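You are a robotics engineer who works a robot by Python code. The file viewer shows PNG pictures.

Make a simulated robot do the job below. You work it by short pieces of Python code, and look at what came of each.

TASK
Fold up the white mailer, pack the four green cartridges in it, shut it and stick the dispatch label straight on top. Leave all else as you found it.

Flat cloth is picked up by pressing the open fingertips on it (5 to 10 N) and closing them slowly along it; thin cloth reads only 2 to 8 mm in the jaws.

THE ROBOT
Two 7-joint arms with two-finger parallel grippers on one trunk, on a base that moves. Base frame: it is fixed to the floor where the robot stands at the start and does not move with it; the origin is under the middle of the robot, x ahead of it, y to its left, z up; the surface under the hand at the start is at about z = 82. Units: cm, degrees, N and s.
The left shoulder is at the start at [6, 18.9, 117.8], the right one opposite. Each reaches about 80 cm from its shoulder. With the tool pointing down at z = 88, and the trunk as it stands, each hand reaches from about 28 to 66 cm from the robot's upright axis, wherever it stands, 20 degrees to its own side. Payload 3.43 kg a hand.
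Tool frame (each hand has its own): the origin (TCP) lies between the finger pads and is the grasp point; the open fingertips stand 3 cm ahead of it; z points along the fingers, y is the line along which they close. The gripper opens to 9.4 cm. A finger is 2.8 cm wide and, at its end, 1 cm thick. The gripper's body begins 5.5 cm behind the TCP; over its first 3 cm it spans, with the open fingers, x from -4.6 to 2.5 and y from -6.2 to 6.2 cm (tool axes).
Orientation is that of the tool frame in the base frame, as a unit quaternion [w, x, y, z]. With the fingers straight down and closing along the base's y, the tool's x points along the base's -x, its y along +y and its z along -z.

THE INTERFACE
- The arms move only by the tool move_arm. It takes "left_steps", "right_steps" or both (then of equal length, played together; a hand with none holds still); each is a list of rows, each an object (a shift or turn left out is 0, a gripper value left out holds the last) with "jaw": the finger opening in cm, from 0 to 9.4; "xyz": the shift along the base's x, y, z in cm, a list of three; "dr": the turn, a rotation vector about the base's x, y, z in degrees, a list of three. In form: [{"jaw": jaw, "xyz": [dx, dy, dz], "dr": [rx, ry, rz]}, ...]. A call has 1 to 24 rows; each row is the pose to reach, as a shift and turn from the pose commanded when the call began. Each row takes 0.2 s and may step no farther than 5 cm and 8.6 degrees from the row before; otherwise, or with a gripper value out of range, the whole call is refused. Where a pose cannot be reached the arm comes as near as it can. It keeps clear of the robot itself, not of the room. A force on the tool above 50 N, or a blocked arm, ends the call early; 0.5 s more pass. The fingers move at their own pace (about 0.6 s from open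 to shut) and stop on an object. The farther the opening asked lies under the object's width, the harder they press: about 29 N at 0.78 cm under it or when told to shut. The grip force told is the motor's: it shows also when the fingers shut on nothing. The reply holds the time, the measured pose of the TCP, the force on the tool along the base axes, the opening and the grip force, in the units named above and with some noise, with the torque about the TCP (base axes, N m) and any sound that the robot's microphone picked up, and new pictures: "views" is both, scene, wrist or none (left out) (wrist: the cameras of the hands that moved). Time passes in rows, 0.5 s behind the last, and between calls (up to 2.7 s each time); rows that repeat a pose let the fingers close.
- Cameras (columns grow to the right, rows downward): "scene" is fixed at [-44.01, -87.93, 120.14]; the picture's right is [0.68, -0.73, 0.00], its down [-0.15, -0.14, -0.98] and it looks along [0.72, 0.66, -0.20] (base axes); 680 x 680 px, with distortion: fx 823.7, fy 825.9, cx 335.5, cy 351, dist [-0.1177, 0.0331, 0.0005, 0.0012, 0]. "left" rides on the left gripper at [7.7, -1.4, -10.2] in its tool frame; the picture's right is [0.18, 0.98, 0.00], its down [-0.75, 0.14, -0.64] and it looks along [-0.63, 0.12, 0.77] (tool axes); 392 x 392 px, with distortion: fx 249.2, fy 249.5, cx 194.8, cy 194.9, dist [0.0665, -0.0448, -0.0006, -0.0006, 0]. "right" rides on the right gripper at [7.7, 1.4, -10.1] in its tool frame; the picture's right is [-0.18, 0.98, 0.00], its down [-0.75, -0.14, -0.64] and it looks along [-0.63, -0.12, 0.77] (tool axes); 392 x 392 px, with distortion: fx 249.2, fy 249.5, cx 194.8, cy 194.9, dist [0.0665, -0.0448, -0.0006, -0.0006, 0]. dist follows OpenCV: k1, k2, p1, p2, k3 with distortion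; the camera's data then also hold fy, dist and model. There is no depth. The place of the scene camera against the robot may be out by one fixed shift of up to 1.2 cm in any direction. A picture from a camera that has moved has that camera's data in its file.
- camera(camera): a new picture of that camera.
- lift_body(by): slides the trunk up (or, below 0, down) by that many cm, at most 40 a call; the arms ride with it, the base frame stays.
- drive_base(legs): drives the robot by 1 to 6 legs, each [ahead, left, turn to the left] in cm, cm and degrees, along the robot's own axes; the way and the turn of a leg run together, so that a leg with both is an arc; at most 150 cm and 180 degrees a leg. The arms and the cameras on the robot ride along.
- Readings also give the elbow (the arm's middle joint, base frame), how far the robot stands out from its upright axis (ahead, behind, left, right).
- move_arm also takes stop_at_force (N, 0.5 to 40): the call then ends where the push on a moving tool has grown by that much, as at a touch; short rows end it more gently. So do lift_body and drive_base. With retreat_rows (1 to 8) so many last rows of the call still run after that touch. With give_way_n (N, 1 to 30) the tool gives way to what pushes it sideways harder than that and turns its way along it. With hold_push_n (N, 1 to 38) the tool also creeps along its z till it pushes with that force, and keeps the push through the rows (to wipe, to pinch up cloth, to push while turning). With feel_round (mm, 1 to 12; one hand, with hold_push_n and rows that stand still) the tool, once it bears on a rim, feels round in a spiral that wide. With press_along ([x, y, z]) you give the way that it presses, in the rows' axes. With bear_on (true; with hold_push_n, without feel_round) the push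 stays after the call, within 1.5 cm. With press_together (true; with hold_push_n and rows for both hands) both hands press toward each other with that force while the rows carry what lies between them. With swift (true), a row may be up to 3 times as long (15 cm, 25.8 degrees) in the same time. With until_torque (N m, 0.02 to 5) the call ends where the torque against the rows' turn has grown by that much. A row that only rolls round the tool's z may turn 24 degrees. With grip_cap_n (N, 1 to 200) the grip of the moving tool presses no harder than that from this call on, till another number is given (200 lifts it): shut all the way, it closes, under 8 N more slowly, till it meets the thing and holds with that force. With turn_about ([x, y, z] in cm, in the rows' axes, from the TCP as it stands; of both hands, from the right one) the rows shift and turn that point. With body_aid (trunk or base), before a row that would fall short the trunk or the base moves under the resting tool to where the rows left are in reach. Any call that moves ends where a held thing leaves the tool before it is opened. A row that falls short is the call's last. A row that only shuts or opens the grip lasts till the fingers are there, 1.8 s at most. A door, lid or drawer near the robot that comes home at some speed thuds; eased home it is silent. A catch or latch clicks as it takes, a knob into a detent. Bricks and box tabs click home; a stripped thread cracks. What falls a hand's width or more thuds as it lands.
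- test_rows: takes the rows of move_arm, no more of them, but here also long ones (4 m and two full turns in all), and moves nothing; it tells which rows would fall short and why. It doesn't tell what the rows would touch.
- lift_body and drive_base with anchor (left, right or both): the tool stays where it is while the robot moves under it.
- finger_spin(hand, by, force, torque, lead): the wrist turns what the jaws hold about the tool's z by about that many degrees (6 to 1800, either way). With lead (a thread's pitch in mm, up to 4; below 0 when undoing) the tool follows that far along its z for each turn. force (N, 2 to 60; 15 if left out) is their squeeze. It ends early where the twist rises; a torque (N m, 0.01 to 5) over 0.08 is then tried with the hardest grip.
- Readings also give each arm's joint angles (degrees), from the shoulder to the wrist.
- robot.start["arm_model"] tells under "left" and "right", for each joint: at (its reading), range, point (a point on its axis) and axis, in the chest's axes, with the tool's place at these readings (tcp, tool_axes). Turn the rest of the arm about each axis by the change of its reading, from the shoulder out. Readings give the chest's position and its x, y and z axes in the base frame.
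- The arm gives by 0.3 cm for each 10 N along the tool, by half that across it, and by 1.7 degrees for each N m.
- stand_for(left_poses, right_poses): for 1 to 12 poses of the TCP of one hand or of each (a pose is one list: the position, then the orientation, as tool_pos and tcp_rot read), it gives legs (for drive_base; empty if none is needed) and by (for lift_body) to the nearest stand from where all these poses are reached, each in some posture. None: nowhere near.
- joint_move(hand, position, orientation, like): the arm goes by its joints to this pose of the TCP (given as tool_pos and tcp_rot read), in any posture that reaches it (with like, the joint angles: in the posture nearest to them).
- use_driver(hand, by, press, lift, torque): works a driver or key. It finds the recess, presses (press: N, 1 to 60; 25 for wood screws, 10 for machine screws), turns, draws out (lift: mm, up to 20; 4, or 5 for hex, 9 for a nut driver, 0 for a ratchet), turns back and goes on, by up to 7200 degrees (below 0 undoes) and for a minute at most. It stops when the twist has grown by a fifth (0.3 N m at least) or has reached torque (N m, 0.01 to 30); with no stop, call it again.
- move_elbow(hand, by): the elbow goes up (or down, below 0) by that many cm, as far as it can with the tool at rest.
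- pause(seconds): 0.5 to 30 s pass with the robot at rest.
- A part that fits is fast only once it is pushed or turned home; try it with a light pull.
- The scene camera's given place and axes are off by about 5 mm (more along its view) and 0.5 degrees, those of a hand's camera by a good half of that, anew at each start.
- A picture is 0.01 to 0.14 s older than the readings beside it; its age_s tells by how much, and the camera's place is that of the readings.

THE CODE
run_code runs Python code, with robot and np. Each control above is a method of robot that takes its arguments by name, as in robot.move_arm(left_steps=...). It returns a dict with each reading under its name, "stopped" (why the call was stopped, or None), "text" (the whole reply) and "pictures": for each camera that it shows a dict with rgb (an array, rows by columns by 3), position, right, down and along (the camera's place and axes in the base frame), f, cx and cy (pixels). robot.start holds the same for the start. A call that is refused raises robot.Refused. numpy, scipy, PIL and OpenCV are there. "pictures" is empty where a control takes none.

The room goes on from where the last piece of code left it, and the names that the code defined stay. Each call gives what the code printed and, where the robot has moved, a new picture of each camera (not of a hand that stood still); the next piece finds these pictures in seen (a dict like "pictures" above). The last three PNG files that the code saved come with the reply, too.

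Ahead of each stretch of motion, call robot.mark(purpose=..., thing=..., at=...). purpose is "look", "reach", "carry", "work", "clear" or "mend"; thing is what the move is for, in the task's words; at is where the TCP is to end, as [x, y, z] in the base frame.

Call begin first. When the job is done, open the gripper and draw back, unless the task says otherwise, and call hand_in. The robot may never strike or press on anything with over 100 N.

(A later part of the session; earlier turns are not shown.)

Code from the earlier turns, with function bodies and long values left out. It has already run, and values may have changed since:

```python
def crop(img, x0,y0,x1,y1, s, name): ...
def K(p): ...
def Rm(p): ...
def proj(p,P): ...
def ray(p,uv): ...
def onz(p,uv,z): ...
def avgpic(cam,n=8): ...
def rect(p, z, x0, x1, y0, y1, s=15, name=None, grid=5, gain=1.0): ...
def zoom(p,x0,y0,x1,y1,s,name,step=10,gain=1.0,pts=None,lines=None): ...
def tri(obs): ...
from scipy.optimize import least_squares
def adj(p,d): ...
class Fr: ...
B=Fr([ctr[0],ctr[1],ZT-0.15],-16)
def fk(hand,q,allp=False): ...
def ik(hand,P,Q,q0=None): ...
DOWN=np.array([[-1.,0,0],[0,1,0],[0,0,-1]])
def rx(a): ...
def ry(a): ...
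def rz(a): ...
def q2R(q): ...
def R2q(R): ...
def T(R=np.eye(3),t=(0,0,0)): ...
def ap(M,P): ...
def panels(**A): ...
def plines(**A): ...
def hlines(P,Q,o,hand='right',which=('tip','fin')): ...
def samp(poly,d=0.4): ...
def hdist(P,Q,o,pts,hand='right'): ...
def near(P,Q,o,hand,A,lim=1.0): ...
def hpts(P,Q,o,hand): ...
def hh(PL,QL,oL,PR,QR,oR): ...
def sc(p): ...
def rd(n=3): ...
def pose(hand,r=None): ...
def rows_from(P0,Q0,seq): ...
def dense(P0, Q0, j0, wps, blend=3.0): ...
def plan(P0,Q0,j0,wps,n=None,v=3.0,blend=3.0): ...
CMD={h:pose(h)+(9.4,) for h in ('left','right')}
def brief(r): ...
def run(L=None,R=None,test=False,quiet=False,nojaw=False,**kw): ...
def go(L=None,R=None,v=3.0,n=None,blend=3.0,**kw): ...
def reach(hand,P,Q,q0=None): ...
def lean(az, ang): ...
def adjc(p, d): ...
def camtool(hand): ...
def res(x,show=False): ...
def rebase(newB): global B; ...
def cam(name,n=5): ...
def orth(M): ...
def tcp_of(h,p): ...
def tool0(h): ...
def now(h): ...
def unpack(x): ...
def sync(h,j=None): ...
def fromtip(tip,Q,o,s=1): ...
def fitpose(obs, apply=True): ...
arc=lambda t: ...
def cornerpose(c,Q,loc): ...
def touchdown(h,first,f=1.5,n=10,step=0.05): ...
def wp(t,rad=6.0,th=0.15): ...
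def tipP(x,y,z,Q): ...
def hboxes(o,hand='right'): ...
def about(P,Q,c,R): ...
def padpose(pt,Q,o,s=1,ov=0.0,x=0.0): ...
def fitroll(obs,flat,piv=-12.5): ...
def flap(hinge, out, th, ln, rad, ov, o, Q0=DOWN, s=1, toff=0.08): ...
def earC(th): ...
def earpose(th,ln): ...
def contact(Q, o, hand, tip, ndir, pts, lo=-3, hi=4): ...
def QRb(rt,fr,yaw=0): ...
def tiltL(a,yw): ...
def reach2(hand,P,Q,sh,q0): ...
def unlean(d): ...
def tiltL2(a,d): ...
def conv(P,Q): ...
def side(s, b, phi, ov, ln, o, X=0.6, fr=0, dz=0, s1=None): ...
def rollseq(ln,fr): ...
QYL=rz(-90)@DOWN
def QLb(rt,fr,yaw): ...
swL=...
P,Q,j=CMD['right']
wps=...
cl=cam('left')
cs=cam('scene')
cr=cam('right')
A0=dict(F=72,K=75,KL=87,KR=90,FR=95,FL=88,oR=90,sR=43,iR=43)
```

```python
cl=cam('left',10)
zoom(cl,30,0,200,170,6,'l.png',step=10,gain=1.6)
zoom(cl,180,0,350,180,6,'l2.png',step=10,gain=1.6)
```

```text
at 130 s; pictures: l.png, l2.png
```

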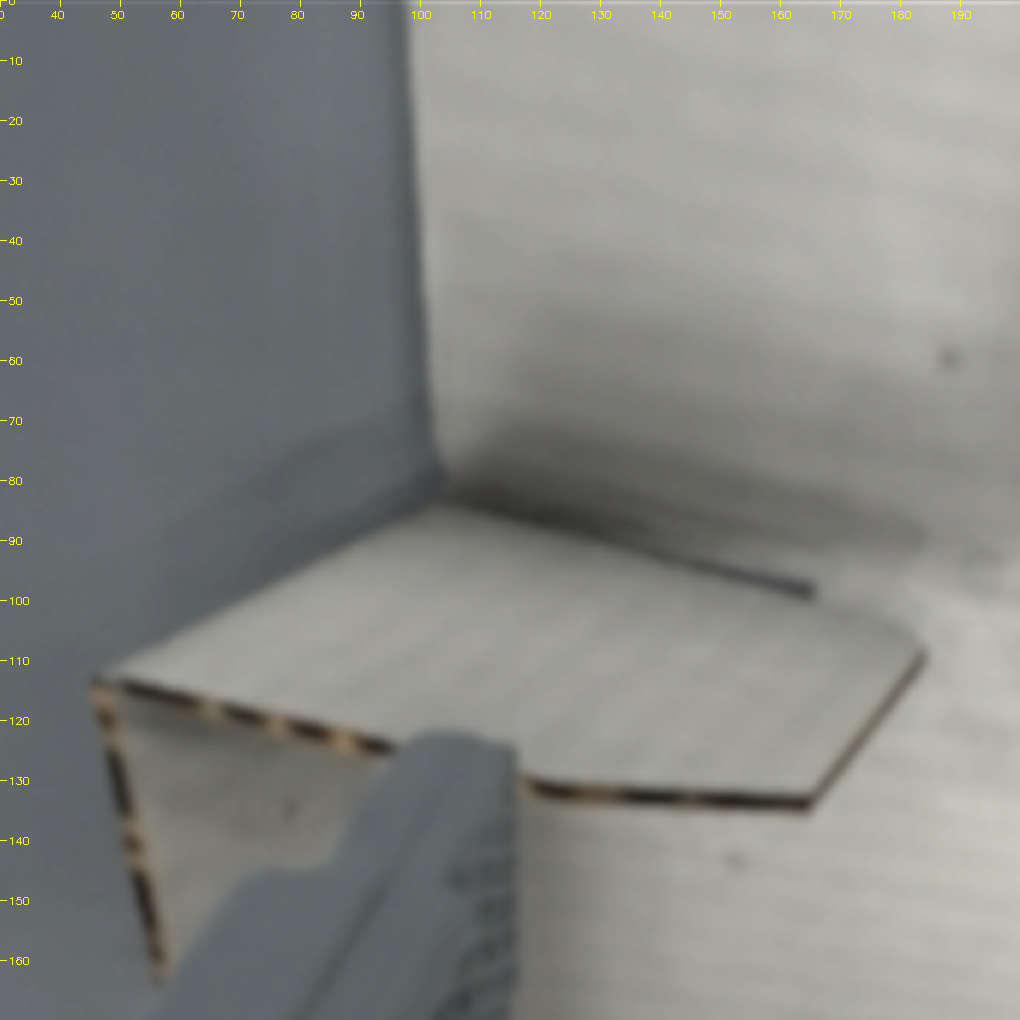

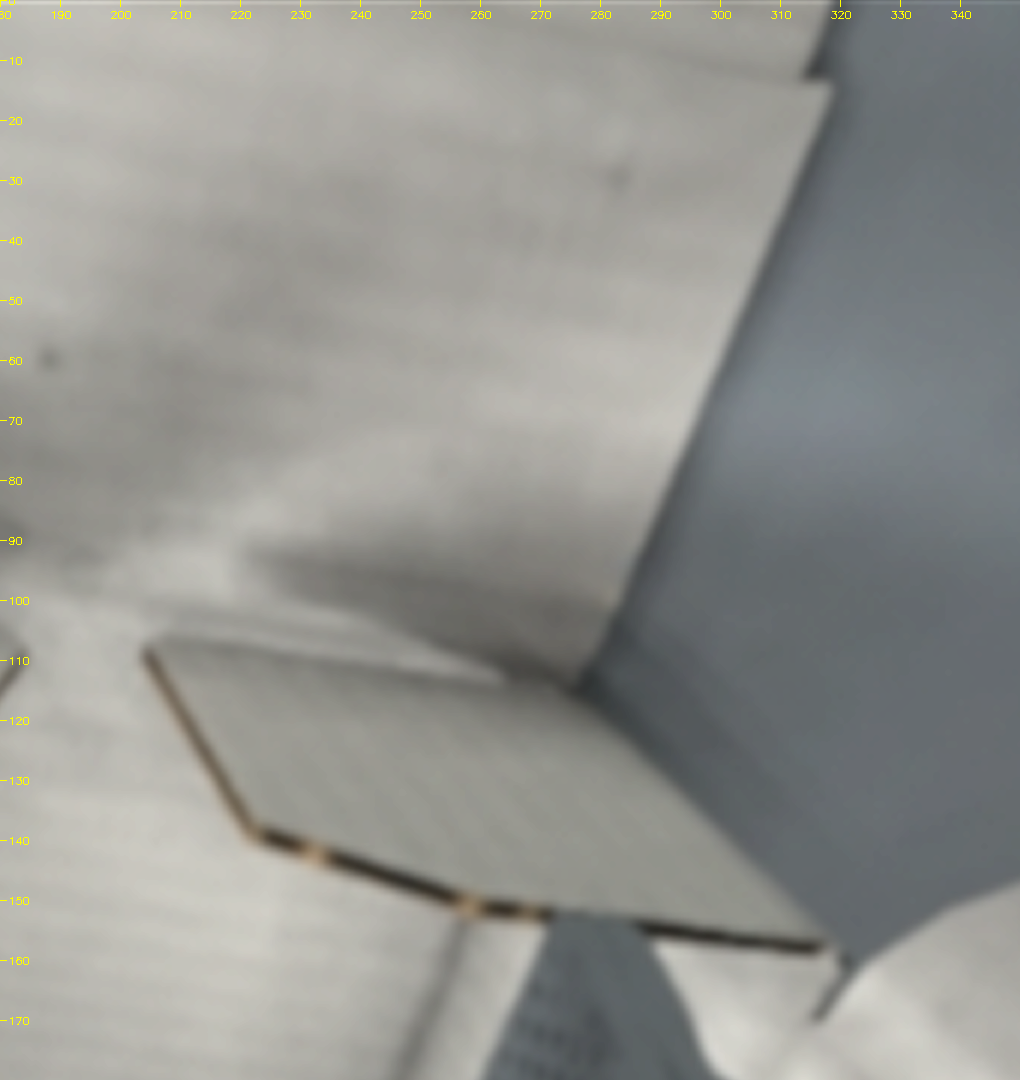

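```python
cs=cam('scene',10); cr=cam('right',10)
obs=[(cl,[-7.9,12.4,0.13],(103,81)),(cl,[7.9,12.4,0.13],(276,114.5)),(cl,[7.85,20.05,0.13],(318.7,14)),
     (cs,[-7.98,-12.5,0],(266.5,422.3)),(cs,[7.98,-12.5,0],(346,408.3))]
x=fitpose(obs)
cl=cam('left',10); cs=cam('scene',10); cr=cam('right',10)
def f(v):
    p=panels(F=v[0],K=v[1],FL=v[2],KL=v[3]); fr=panels.fr
    # top corners of walls and ears
    Ft=max(p['F'],key=lambda q:q[1]+q[2]); Kt=max(p['K'],key=lambda q:q[1]+q[2])
    e=lambda k,ee,h:ap(fr[k],[ee,(1 if k=='FL' else -1)*h,0])
    return np.concatenate([proj(cl,Ft)[0]-(46,113.5),proj(cl,Kt)[0]-(320.5,158.5),proj(cl,e('FL',7.43,5.6))[0]-(165,134),proj(cl,e('KL',7.43,5.6))[0]-(221.5,138),proj(cl,e('FL',5,6.9))[0]-(120,131.5),proj(cl,e('KL',5,6.9))[0]-(258,151)])
s=least_squares(f,[72,75,88,88]); print(s.x,s.fun)
A0=dict(F=s.x[0],K=s.x[1],FL=s.x[2],KL=s.x[3],KR=90,FR=95,oR=90,sR=43,iR=43)
p=panels(**A0); print(p['FL'],p['KL'])
zoom(cl,0,0,392,392,2.5,'l.png',step=20,gain=1.4,lines=plines(**A0))
zoom(cs,150,230,400,440,4,'s2.png',gain=1.3,lines=plines(**A0))
print(now('left'),now('right'),CMD)
```

```text
shift [-0.31 -0.26  0.16] res [ 2.52  0.4   0.78 -1.13 -1.47  0.04 -0.4   1.5  -0.95  0.89]
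[75.7  77.77 90.3  88.08] [-0.19 -1.25  0.27  0.08 -1.63 -0.17 -0.42  0.24  1.79 -0.03  0.23 -0.47]
[[-8.02 12.3   0.23]
 [-0.82 12.26  2.06]
 [-2.21 12.26  7.54]
 [-4.79 12.27  8.22]
 [-9.8  12.3   7.2 ]] [[ 8.01 12.3   0.23]
 [ 0.75 12.55  1.8 ]
 [ 1.95 12.55  7.32]
 [ 4.5  12.47  8.1 ]
 [ 9.54 12.3   7.26]]
(array([-0.05, 12.37, 12.88]), array([[ 0.01,  1.  ,  0.  ],
       [ 1.  , -0.01, -0.02],
       [-0.02,  0.  , -1.  ]])) (array([  1.06, -11.21,  11.  ]), array([[-1.  ,  0.  ,  0.01],
       [ 0.  ,  1.  ,  0.1 ],
       [-0.01,  0.1 , -1.  ]])) {'left': (array([ 0.05, 12.36, 12.7 ]), array([[ 0.,  1., -0.],
       [ 1., -0., -0.],
       [ 0.,  0., -1.]]), np.float64(9.4)), 'right': (array([  1.08, -11.14,  10.98]), array([[-1.  ,  0.  ,  0.02],
       [ 0.  ,  0.99,  0.1 ],
       [-0.02,  0.1 , -0.99]]), 7)}
at 130 s; pictures: l.png, s2.png
```

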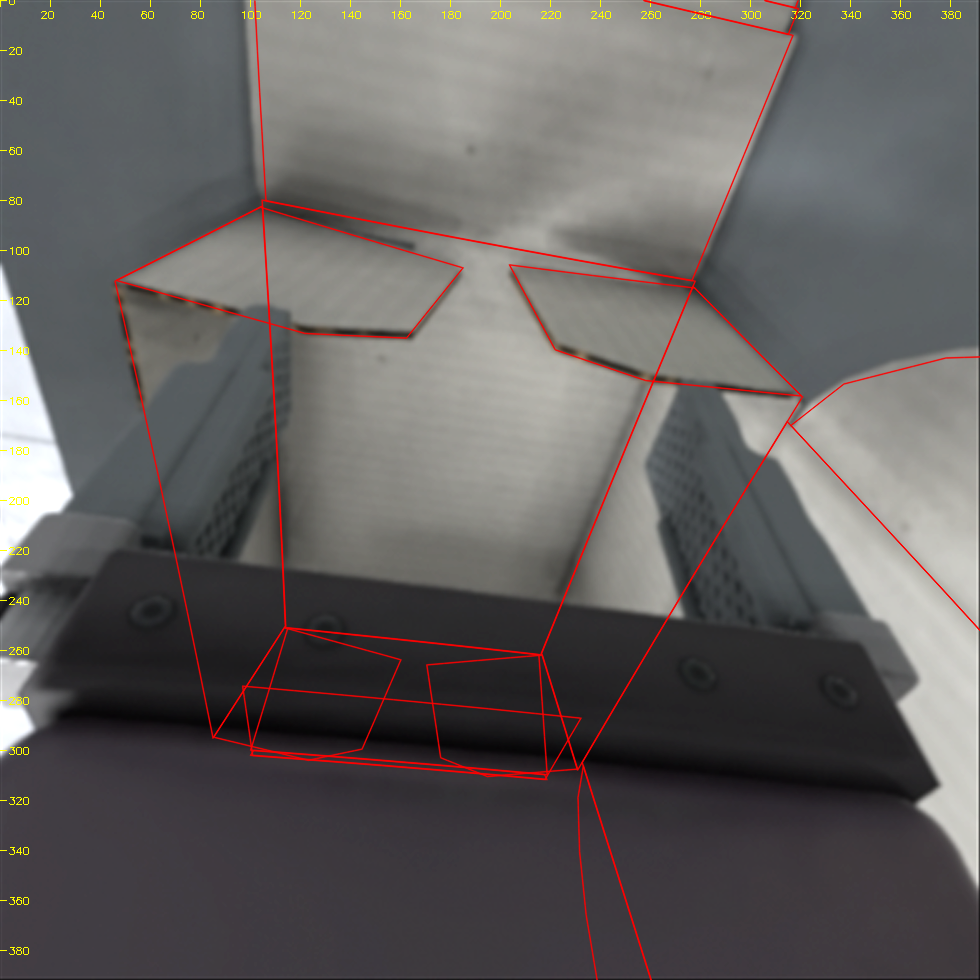

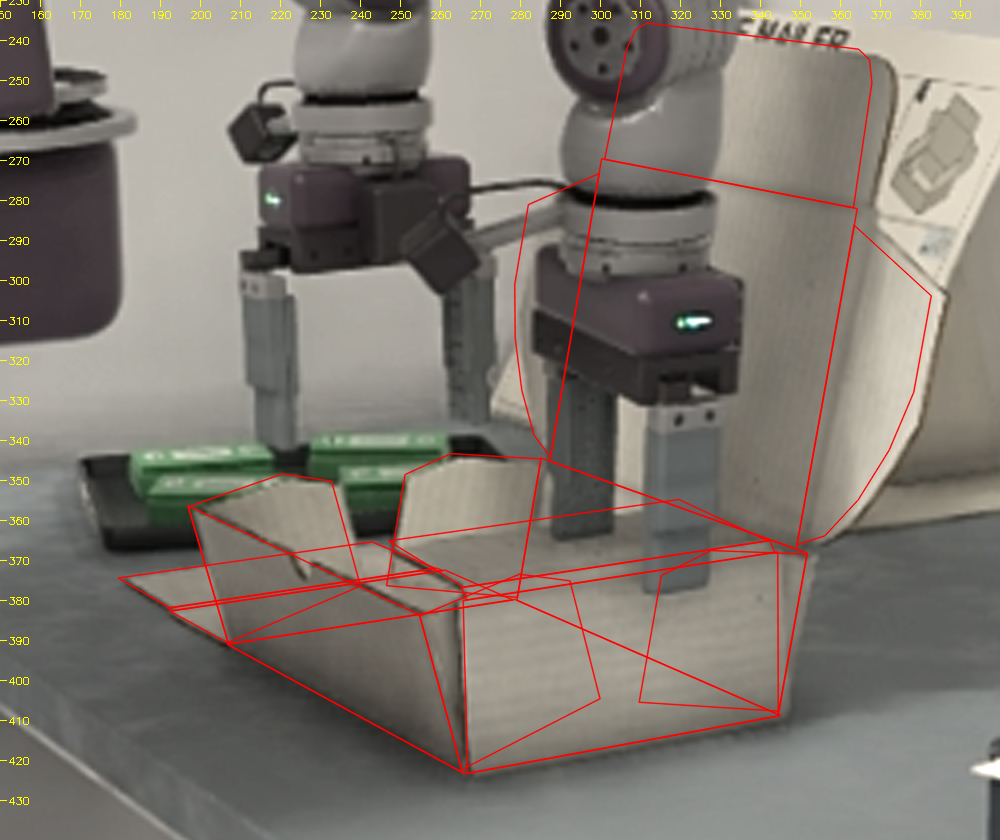

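```python
def corner(th):
    t=np.radians(th); return 7.98+6.9*np.cos(t)-5*np.sin(t), 0.08+6.9*np.sin(t)+5*np.cos(t)
L=[(tipP(-0.05,12.35,9.0,QYL),QYL,8.6),(tipP(-0.1,12.35,8.2,QYL),QYL,8.6),(tipP(-0.1,12.35,7.75,QYL),QYL,8.6)]
for u in (0.25,0.5,0.75,1.0):
    xf,zf=corner(75.7+u*14.3); xk,zk=corner(77.8+u*12.2)
    L.append((tipP((xk-xf)/2,12.35,min(zf,zk)-0.12+0.1*u,QYL),QYL,xf+xk-0.8))
P,Q,j=CMD['right']
R=[(P+[0,0,d],Q,None) for d in (0,0,0.3,0.7,1.0,1.1,1.1)]
for l in L: print(l[0],l[2])
robot.mark(purpose='work',thing='front and back walls of the white mailer (pull upright by their ears)',at=list(B.w(L[-1][0])))
r=run(L=L,R=R)
cl=cam('left'); cs=cam('scene'); cr=cam('right')
A0=dict(F=90,K=90,KL=90,KR=90,FR=90,FL=90,oR=90,sR=41,iR=41)
zoom(cl,0,0,392,392,2.5,'l.png',step=20,gain=1.4,lines=plines(**A0))
zoom(cr,0,0,392,392,2.5,'r.png',step=20,gain=1.4,lines=plines(**A0))
zoom(cs,150,230,400,440,4,'s2.png',gain=1.3,lines=plines(**A0))
```

```text
[-0.05 12.35 12.  ] 8.6
[-0.1  12.35 11.2 ] 8.6
[-0.1  12.35 10.75] 8.6
[-0.11 12.35 10.59] 7.692258204388929
[-0.07 12.35 10.4 ] 6.819238962068178
[-0.03 12.35 10.19] 5.974193316550268
[ 0.   12.35  9.96] 5.160000000000001
t=132.8 stopped=None
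 left P=[ 0.01 12.18 10.37] z=[ 0.01 -0.01 -1.  ] y=[ 1.   -0.01  0.01] F=[-0.14  0.9  15.5 ] T=[ 0.06 -0.06  0.04] open=5.03 grip=0.0
 right P=[  1.   -11.34  11.85] z=[ 0.02  0.09 -1.  ] y=[0.   1.   0.09] F=[ 0.03 -1.65  0.4 ] T=[0.03 0.02 0.02] open=7.03 grip=0.0
 left joints allow a turn about the tool's z of: [100.0, -260.0] | right joints allow a turn about the tool's z of: [40.0, -340.0] | stops so far: 1, the hardest at 72 N
at 133 s; pictures: scene, right, left, l.png, r.png, s2.png
```

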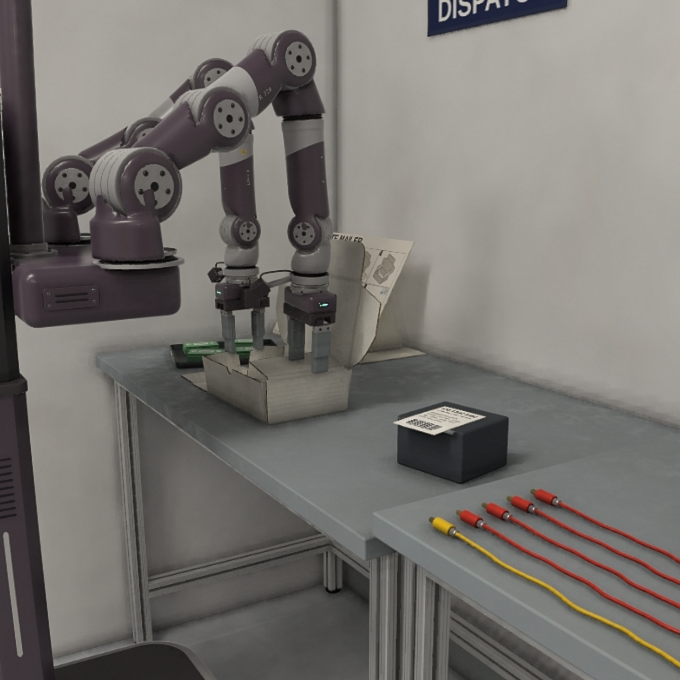

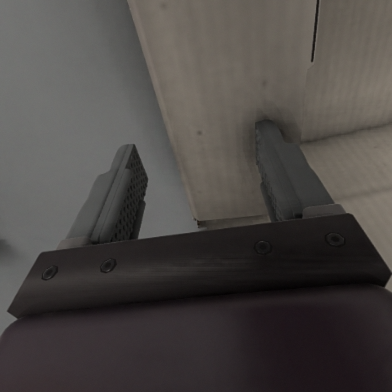

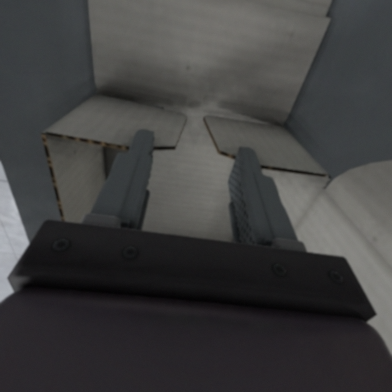

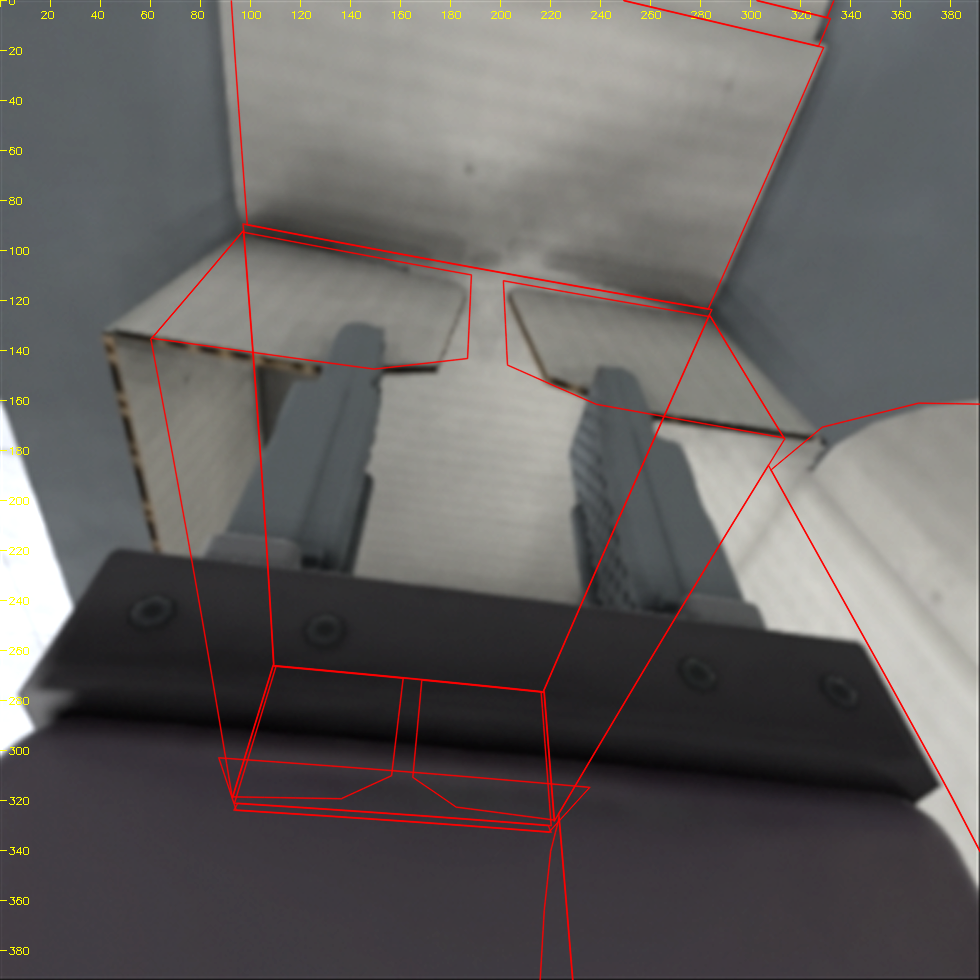

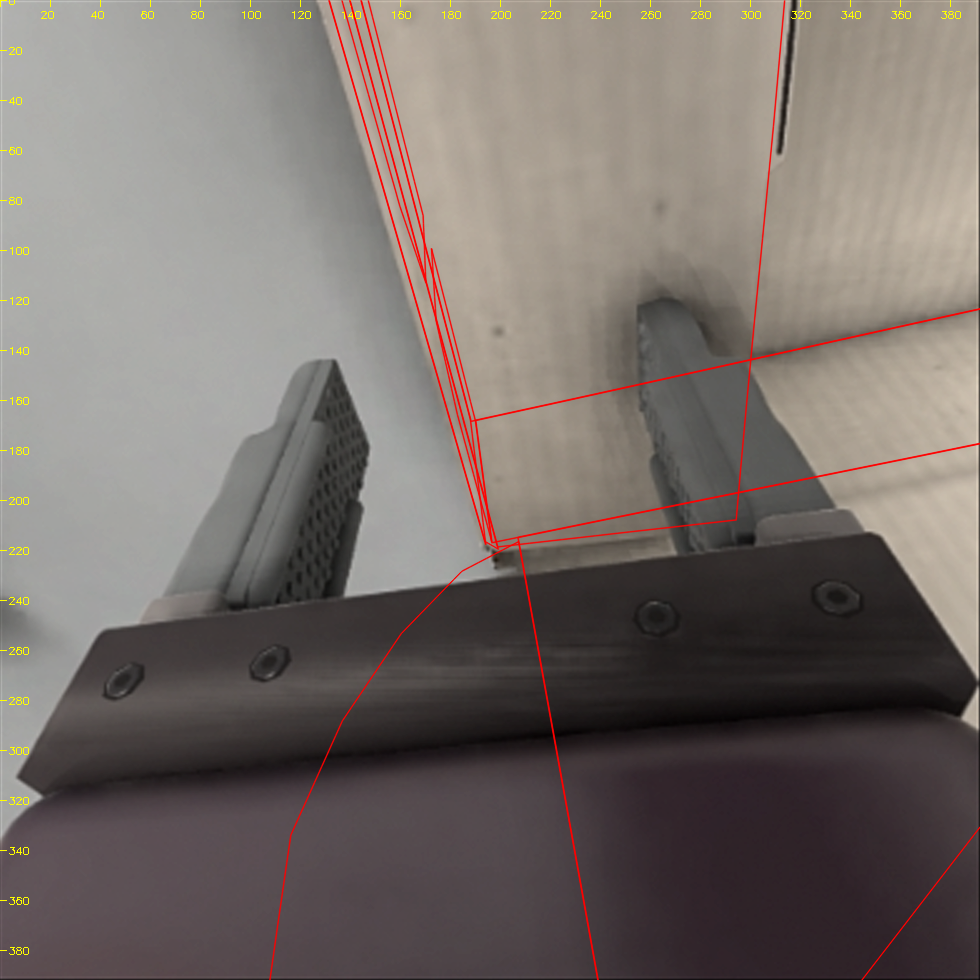

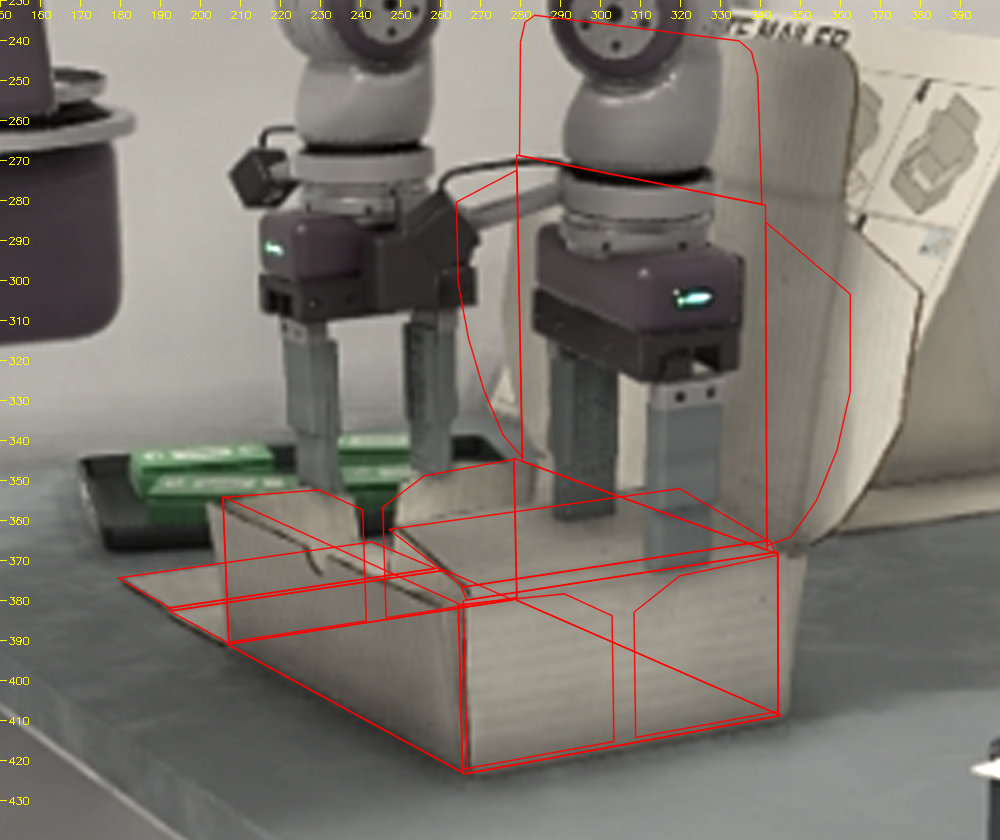

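```python
L=[(tipP(0,12.35,z,QYL),QYL,j) for z,j in ((6.7,4.5),(6.55,3.85),(6.45,3.2))]
r=run(L=L)
cl=cam('left'); cs=cam('scene'); cr=cam('right')
zoom(cl,0,0,392,392,2.5,'l.png',step=20,gain=1.4,lines=plines(**A0))
zoom(cr,0,0,392,392,2.5,'r.png',step=20,gain=1.4,lines=plines(**A0))
zoom(cs,150,230,400,440,4,'s2.png',gain=1.3,lines=plines(**A0))
```

```text
t=134.1 stopped=None
 left P=[-0.1  12.08  9.99] z=[-0.   -0.01 -1.  ] y=[ 1.   -0.01 -0.  ] F=[-0.5   0.69 13.7 ] T=[ 0.05 -0.05  0.  ] open=3.08 grip=0.1
 right P=[  0.99 -11.34  11.86] z=[ 0.02  0.09 -1.  ] y=[0.   1.   0.09] F=[-0.25 -1.    0.5 ] T=[0.03 0.02 0.01] open=7.03 grip=0.0
 left joints allow a turn about the tool's z of: [260.0, -90.0] | stops so far: 1, the hardest at 72 N
at 134 s; pictures: scene, left, l.png, r.png, s2.png
```

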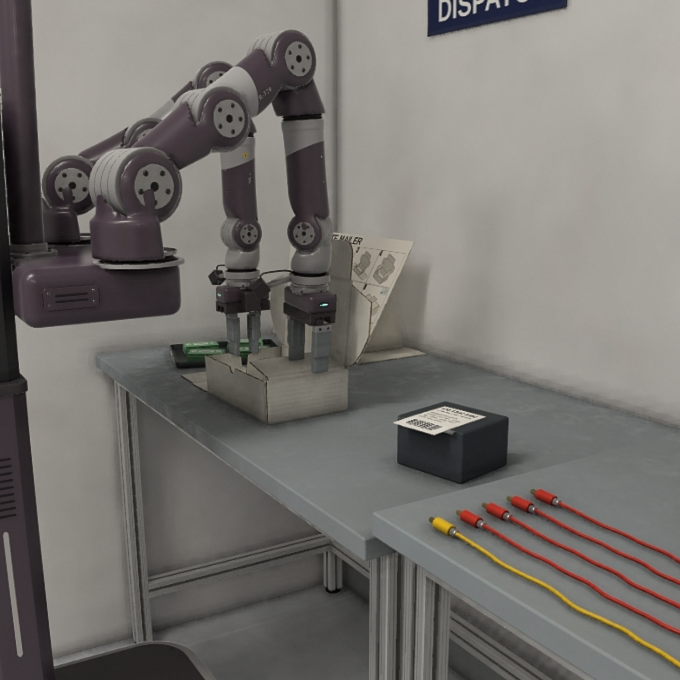

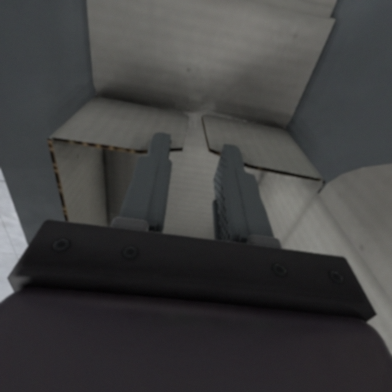

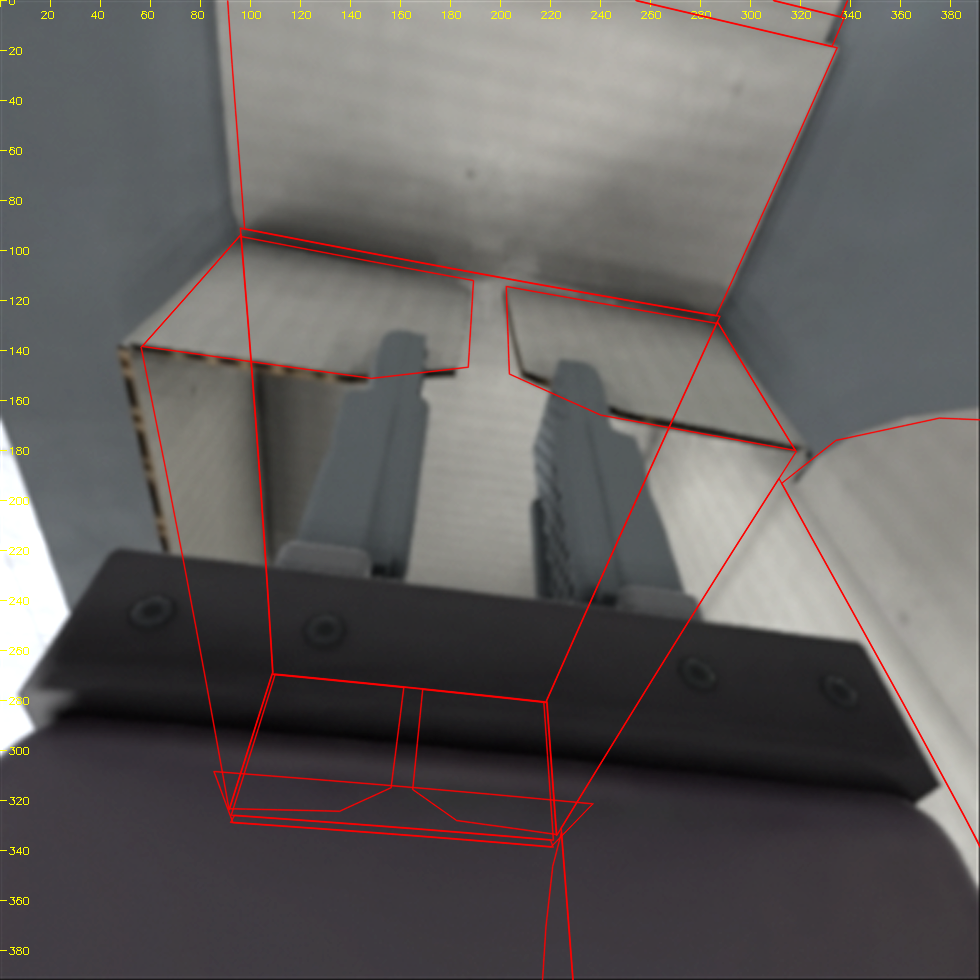

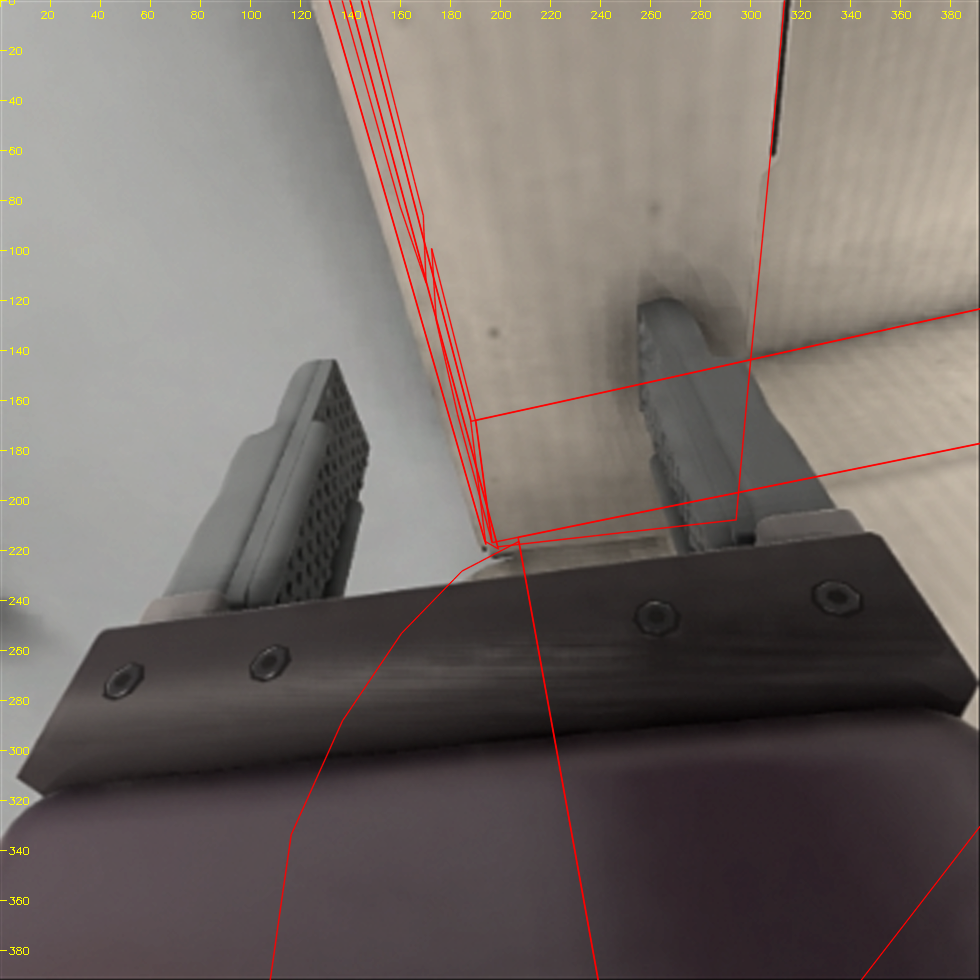

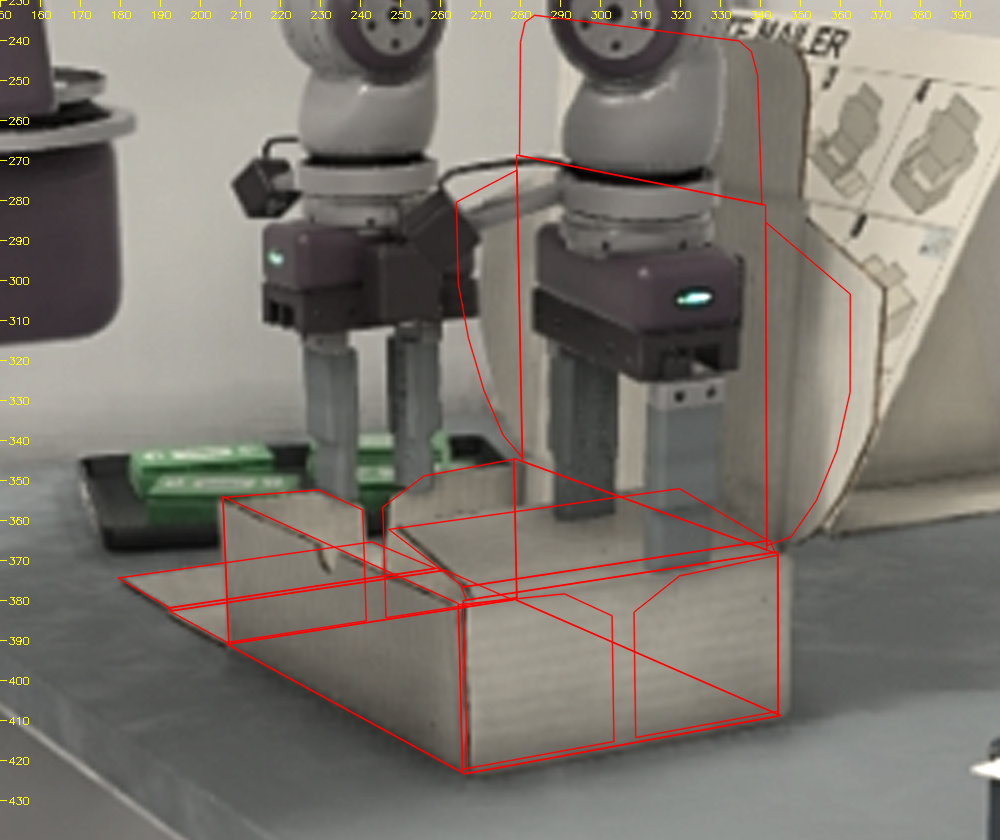

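```python
cl=cam('left',10); cs=cam('scene',10); cr=cam('right',10)
zoom(cr,110,0,330,240,4,'r.png',step=10,gain=1.4)
zoom(cs,250,350,365,430,9,'s2.png',gain=1.3,step=5)
zoom(cl,30,0,350,210,3.5,'l.png',step=10,gain=1.5)
```

```text
at 134 s; pictures: r.png, s2.png, l.png
```

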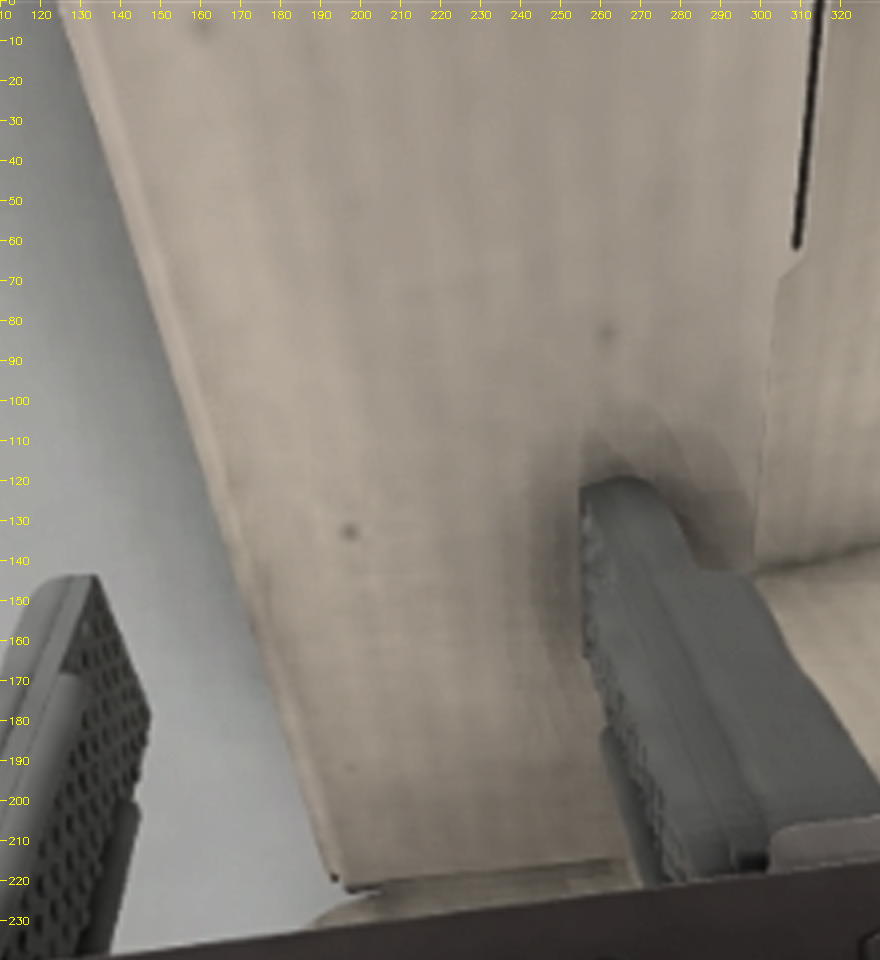

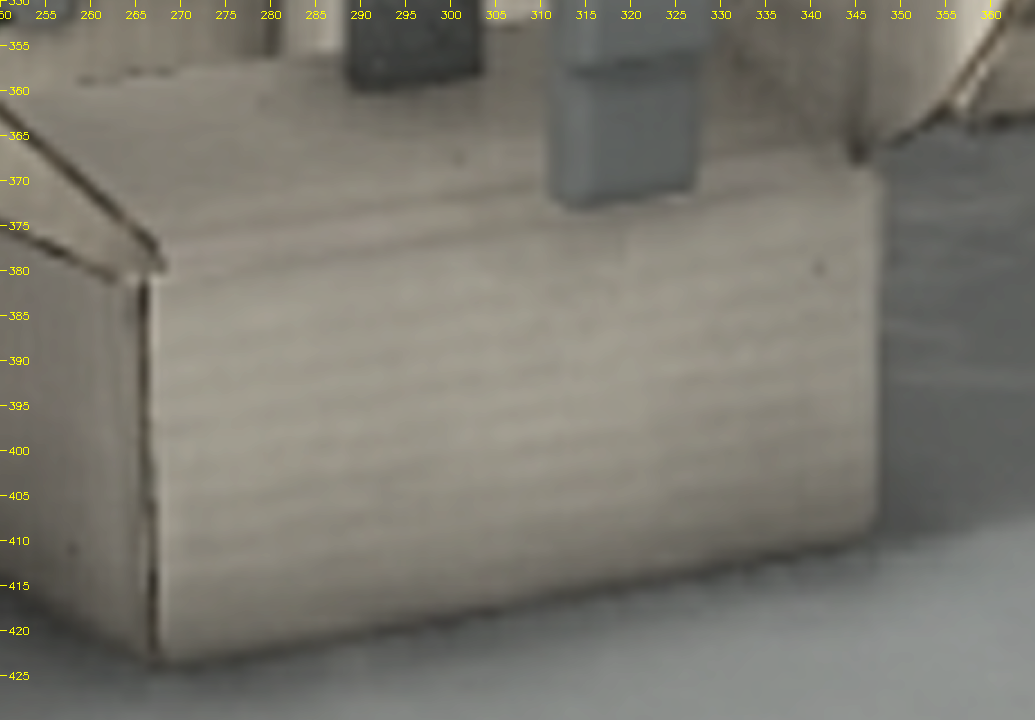

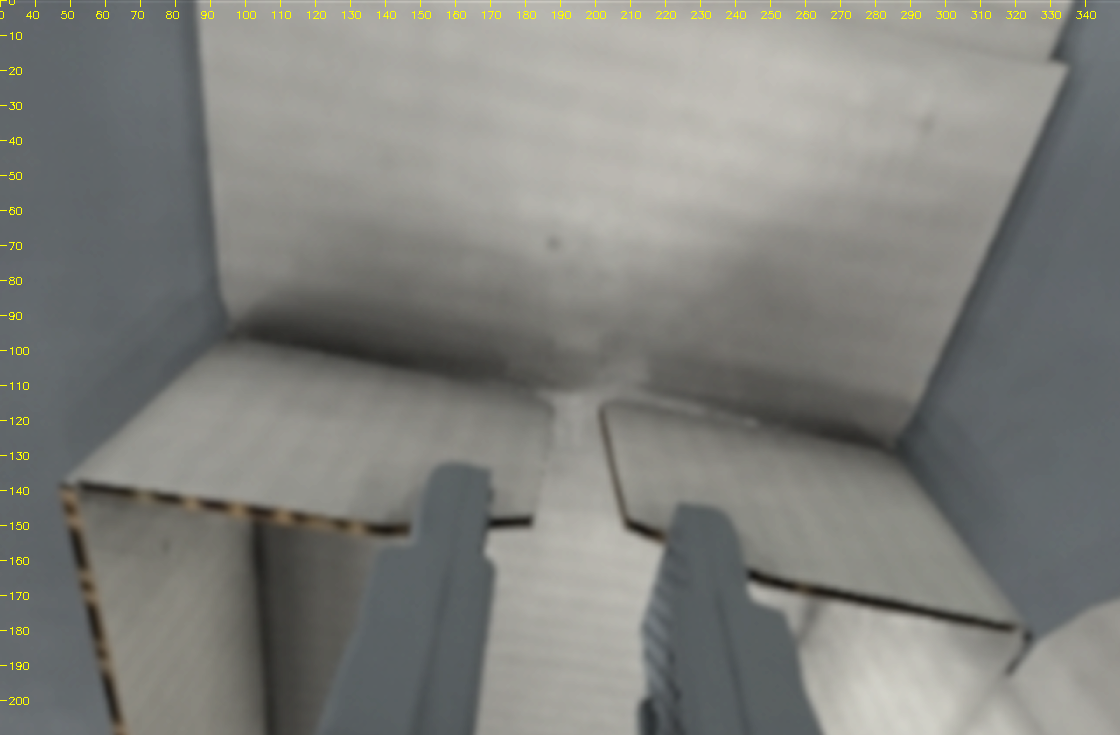

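```python
def gfit(obs,A,free,apply=True,pose_free=True):
    # obs: (camera, panel, point or [point,point] in that panel's frame, pixel, weight)
    def f(x):
        F=Fr([x[0],x[1],0],x[2]); AA=dict(A); AA.update(zip(free,x[3:]))
        if 'phiR' in AA: AA['sR']=AA['iR']=AA['phiR']/2
        if 'phiL' in AA: AA['sL']=AA['iL']=AA['phiL']/2
        panels(**AA); res=[]
        for o in obs:
            p,k,P,uv=o[:4]; w=o[4] if len(o)>4 else 1.; P=np.array(P,float)
            M=panels.fr[k]
            if P.ndim==1: res+=list(w*(proj(p,F.w(ap(M,P)))[0]-uv))
            else:
                q=proj(p,np.array([F.w(ap(M,t)) for t in np.linspace(P[0],P[1],25)])); q=q[q[:,0]>-999]
                i=min(max(np.linalg.norm(q-uv,axis=1).argmin(),1),len(q)-2); d=q[i+1]-q[i-1]; d/=np.linalg.norm(d); e=np.array(uv)-q[i]
                res.append(w*(d[0]*e[1]-d[1]*e[0]))
        return np.r_[res,x[:3]*(0.01 if pose_free else 100)]
    s=least_squares(f,np.r_[0,0,0,[A[k] for k in free]],loss='soft_l1'); print('pose',s.x[:3],dict(zip(free,s.x[3:].round(1))),'\nres',s.fun.round(1))
    if apply: rebase(Fr(B.w([s.x[0],s.x[1],0]),B.a+s.x[2]))
    AA=dict(A); AA.update(zip(free,s.x[3:]))
    if 'phiR' in AA: AA['sR']=AA['iR']=AA['phiR']/2
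    if 'phiL' in AA: AA['sL']=AA['iL']=AA['phiL']/2
    return AA
obs=[(cl,'base',[-7.98,12.35,0.05],(95,95)),(cl,'base',[7.98,12.35,0.05],(286,128.5)),(cl,'oL',[7.55,-7.95,0.05],(335.5,18.5)),
 (cl,'oL',[[0,7.95,0.05],[7.55,7.95,0.05]],(87,10)),
 (cs,'base',[-7.98,-12.5,-0.08],(267.3,423.2)),(cs,'base',[8.05,-12.4,-0.08],(347.3,409)),
 (cr,'base',[[7.9,-12,0.05],[7.9,12,0.05]],(300,143)),(cr,'base',[[7.9,-12,0.05],[7.9,12,0.05]],(329,136.5)),
 (cr,'oR',[[7.55,-7.9,-0.08],[7.55,7.9,-0.08]],(124,0)),(cr,'oR',[7.55,7.9,-0.08],(192.5,220)),
 (cl,'F',[7.4,-12.3,0],(49,139)),(cl,'K',[7.4,12.3,0],(323,180))]
A1=gfit(obs,dict(A0,phiR=82),['F','K','oR'])
cl=cam('left',10); cs=cam('scene',10); cr=cam('right',10)
zoom(cr,0,0,392,392,2.5,'r.png',step=20,gain=1.4,lines=plines(**A1))
print(now('right'),CMD['right'])
for phi in (80,95,110,130,150,165): print(phi,side(-1,90,phi,1.9,5,7)[0])
```

```text
pose [ 0.04 -0.05  0.56] {'F': np.float64(87.4), 'K': np.float64(87.0), 'oR': np.float64(89.0)} 
res [-0.  -0.4  0.4 -0.8 -1.1 -0.2 -0.6 -0.   0.6 -1.6 -0.2 -0.7 -0.5 -0.  -0.  -0.3 -0.1  0.5 -0.1  0.6  0.  -0.   0. ]
(array([  0.86, -11.28,  11.91]), array([[-1.  ,  0.01,  0.02],
       [ 0.01,  1.  ,  0.09],
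       [-0.02,  0.09, -1.  ]])) (array([  0.93, -11.1 ,  12.08]), array([[-1.  ,  0.01,  0.02],
       [ 0.01,  0.99,  0.1 ],
       [-0.02,  0.1 , -0.99]]), 7)
80 [  0.6  -11.46  11.73]
95 [  0.6  -11.32  10.42]
110 [  0.6  -11.5    9.21]
130 [  0.6  -12.2    7.76]
150 [  0.6  -13.34   6.63]
165 [  0.6  -14.4    6.09]
at 134 s; pictures: r.png
```

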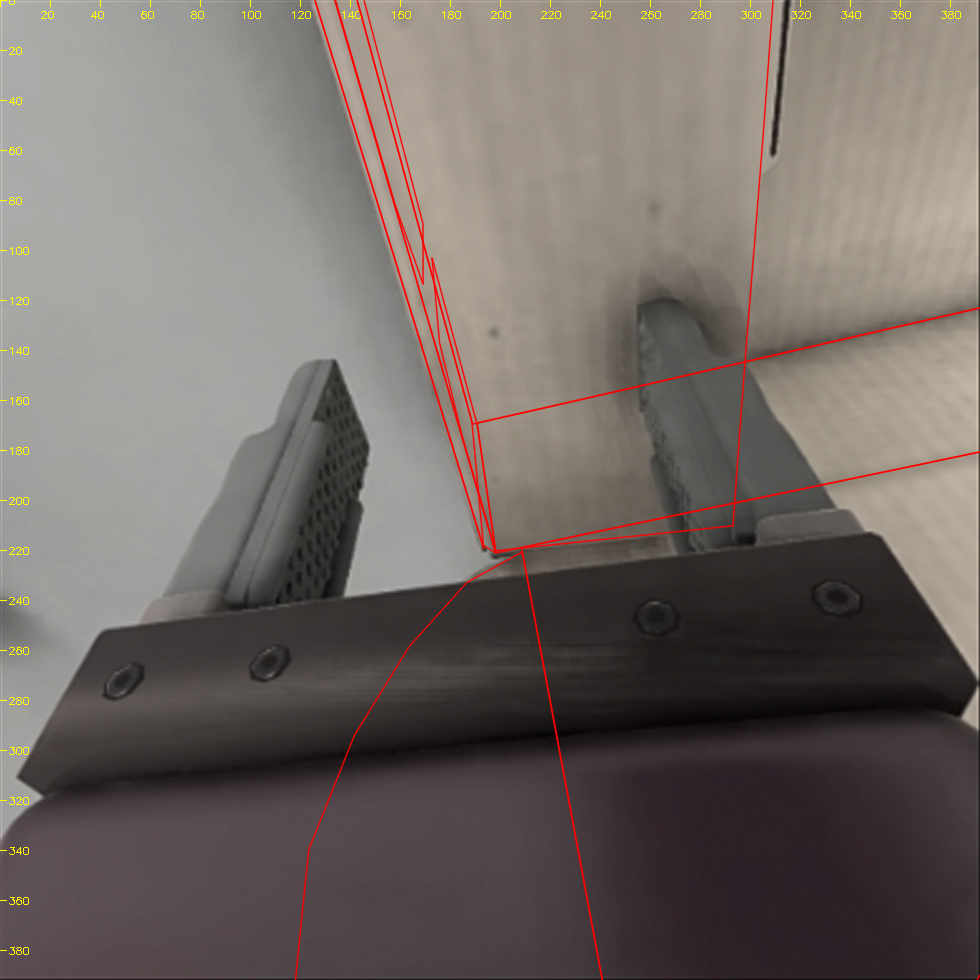

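```python
def pinchpose(s,yi,zi,yo,ln,X=0.6):
    # s=-1 right wall, +1 left wall; yi, yo: distance from the box's middle of the inner and outer pad at the tips; zi: height of the inner tip
    Q=lean(90*s,ln)@DOWN; o=(yo-yi)/np.cos(np.radians(ln))
    return np.array([X,s*yi,zi])-Q@np.array([0,-s*o/2,3.]),Q,o
R=[pinchpose(-1,7.5,8.1,14.4,5),pinchpose(-1,7.6,7.3,14.0,5),pinchpose(-1,7.8,6.5,13.5,5),pinchpose(-1,8.05,5.8,13.1,5),pinchpose(-1,8.35,5.35,12.95,4.5)]
R2=[pinchpose(-1,yi,5.35,12.85,ln) for yi,ln in ((8.9,4),(9.5,3),(10.1,2.5),(10.6,2),(11.1,1),(11.5,0),(11.85,-1))]
for p in R+R2: print(p[0],p[2])
run(R=R+R2,test=True)
```

```text
[  0.6  -11.21  10.79] 6.926356879049098
[  0.6  -11.06  10.01] 6.4244469602774235
[  0.6  -10.91   9.24] 5.72177307399708
[  0.6  -10.84   8.57] 5.069290179593903
[  0.6  -10.89   8.16] 4.614224113020997
[  0.6  -11.08   8.2 ] 3.959645497420629
[  0.6  -11.33   8.26] 3.354597359093035
[  0.6  -11.61   8.29] 2.7526198841991296
[  0.6  -11.83   8.31] 2.2513714746723488
[  0.6  -12.03   8.33] 1.7502665740768384
[  0.6  -12.18   8.35] 1.3499999999999996
[  0.6  -12.3    8.36] 1.0001523280439077
every row is in reach
at 134 s; pictures: scene
```

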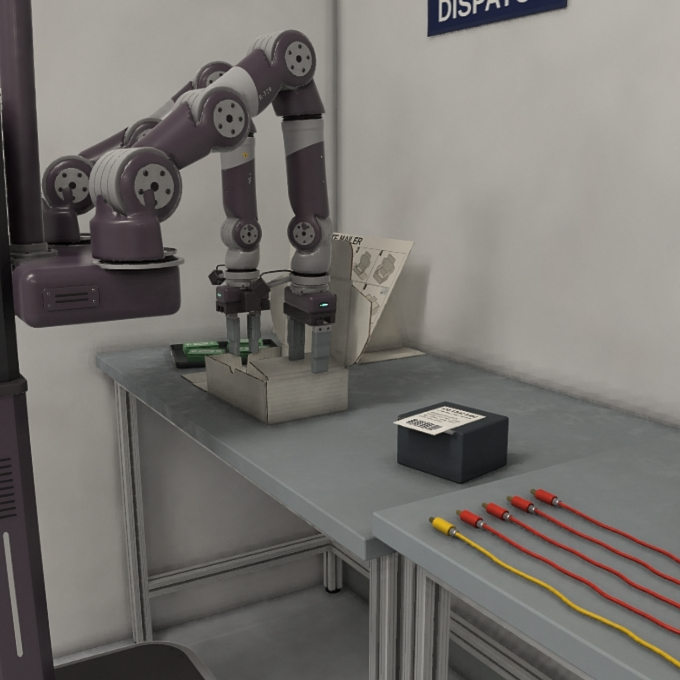

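```python
R=[pinchpose(-1,7.5,8.1,14.4,5),pinchpose(-1,7.6,7.3,14.0,5),pinchpose(-1,7.8,6.6,13.5,5),pinchpose(-1,8.05,6.05,13.15,5),pinchpose(-1,8.45,5.75,12.95,4.5)]
robot.mark(purpose='work',thing='right side wall of the white mailer (roll over the ears)',at=list(B.w(R2[-1][0])))
r=run(R=R,stop_at_force=14)
cr=cam('right'); cs=cam('scene')
A1.update(sR=62,iR=62)
zoom(cr,0,0,392,392,2.5,'r.png',step=20,gain=1.4,lines=plines(**A1))
zoom(cs,150,230,400,440,4,'s2.png',gain=1.3)
```

```text
t=136.2 stopped=None
 left P=[-0.01 12.13  9.98] z=[-0.   -0.01 -1.  ] y=[ 1.   -0.02 -0.  ] F=[ 0.12  0.34 14.7 ] T=[ 0.06 -0.02  0.03] open=3.07 grip=0.1
 right P=[  0.41 -11.12   8.44] z=[-0.    0.06 -1.  ] y=[0.   1.   0.06] F=[1.52 0.91 2.5 ] T=[ 0.05 -0.01 -0.05] open=4.51 grip=0.4
 right joints allow a turn about the tool's z of: [70.0, -340.0] | stops so far: 1, the hardest at 72 N
at 136 s; pictures: scene, right, r.png, s2.png
```

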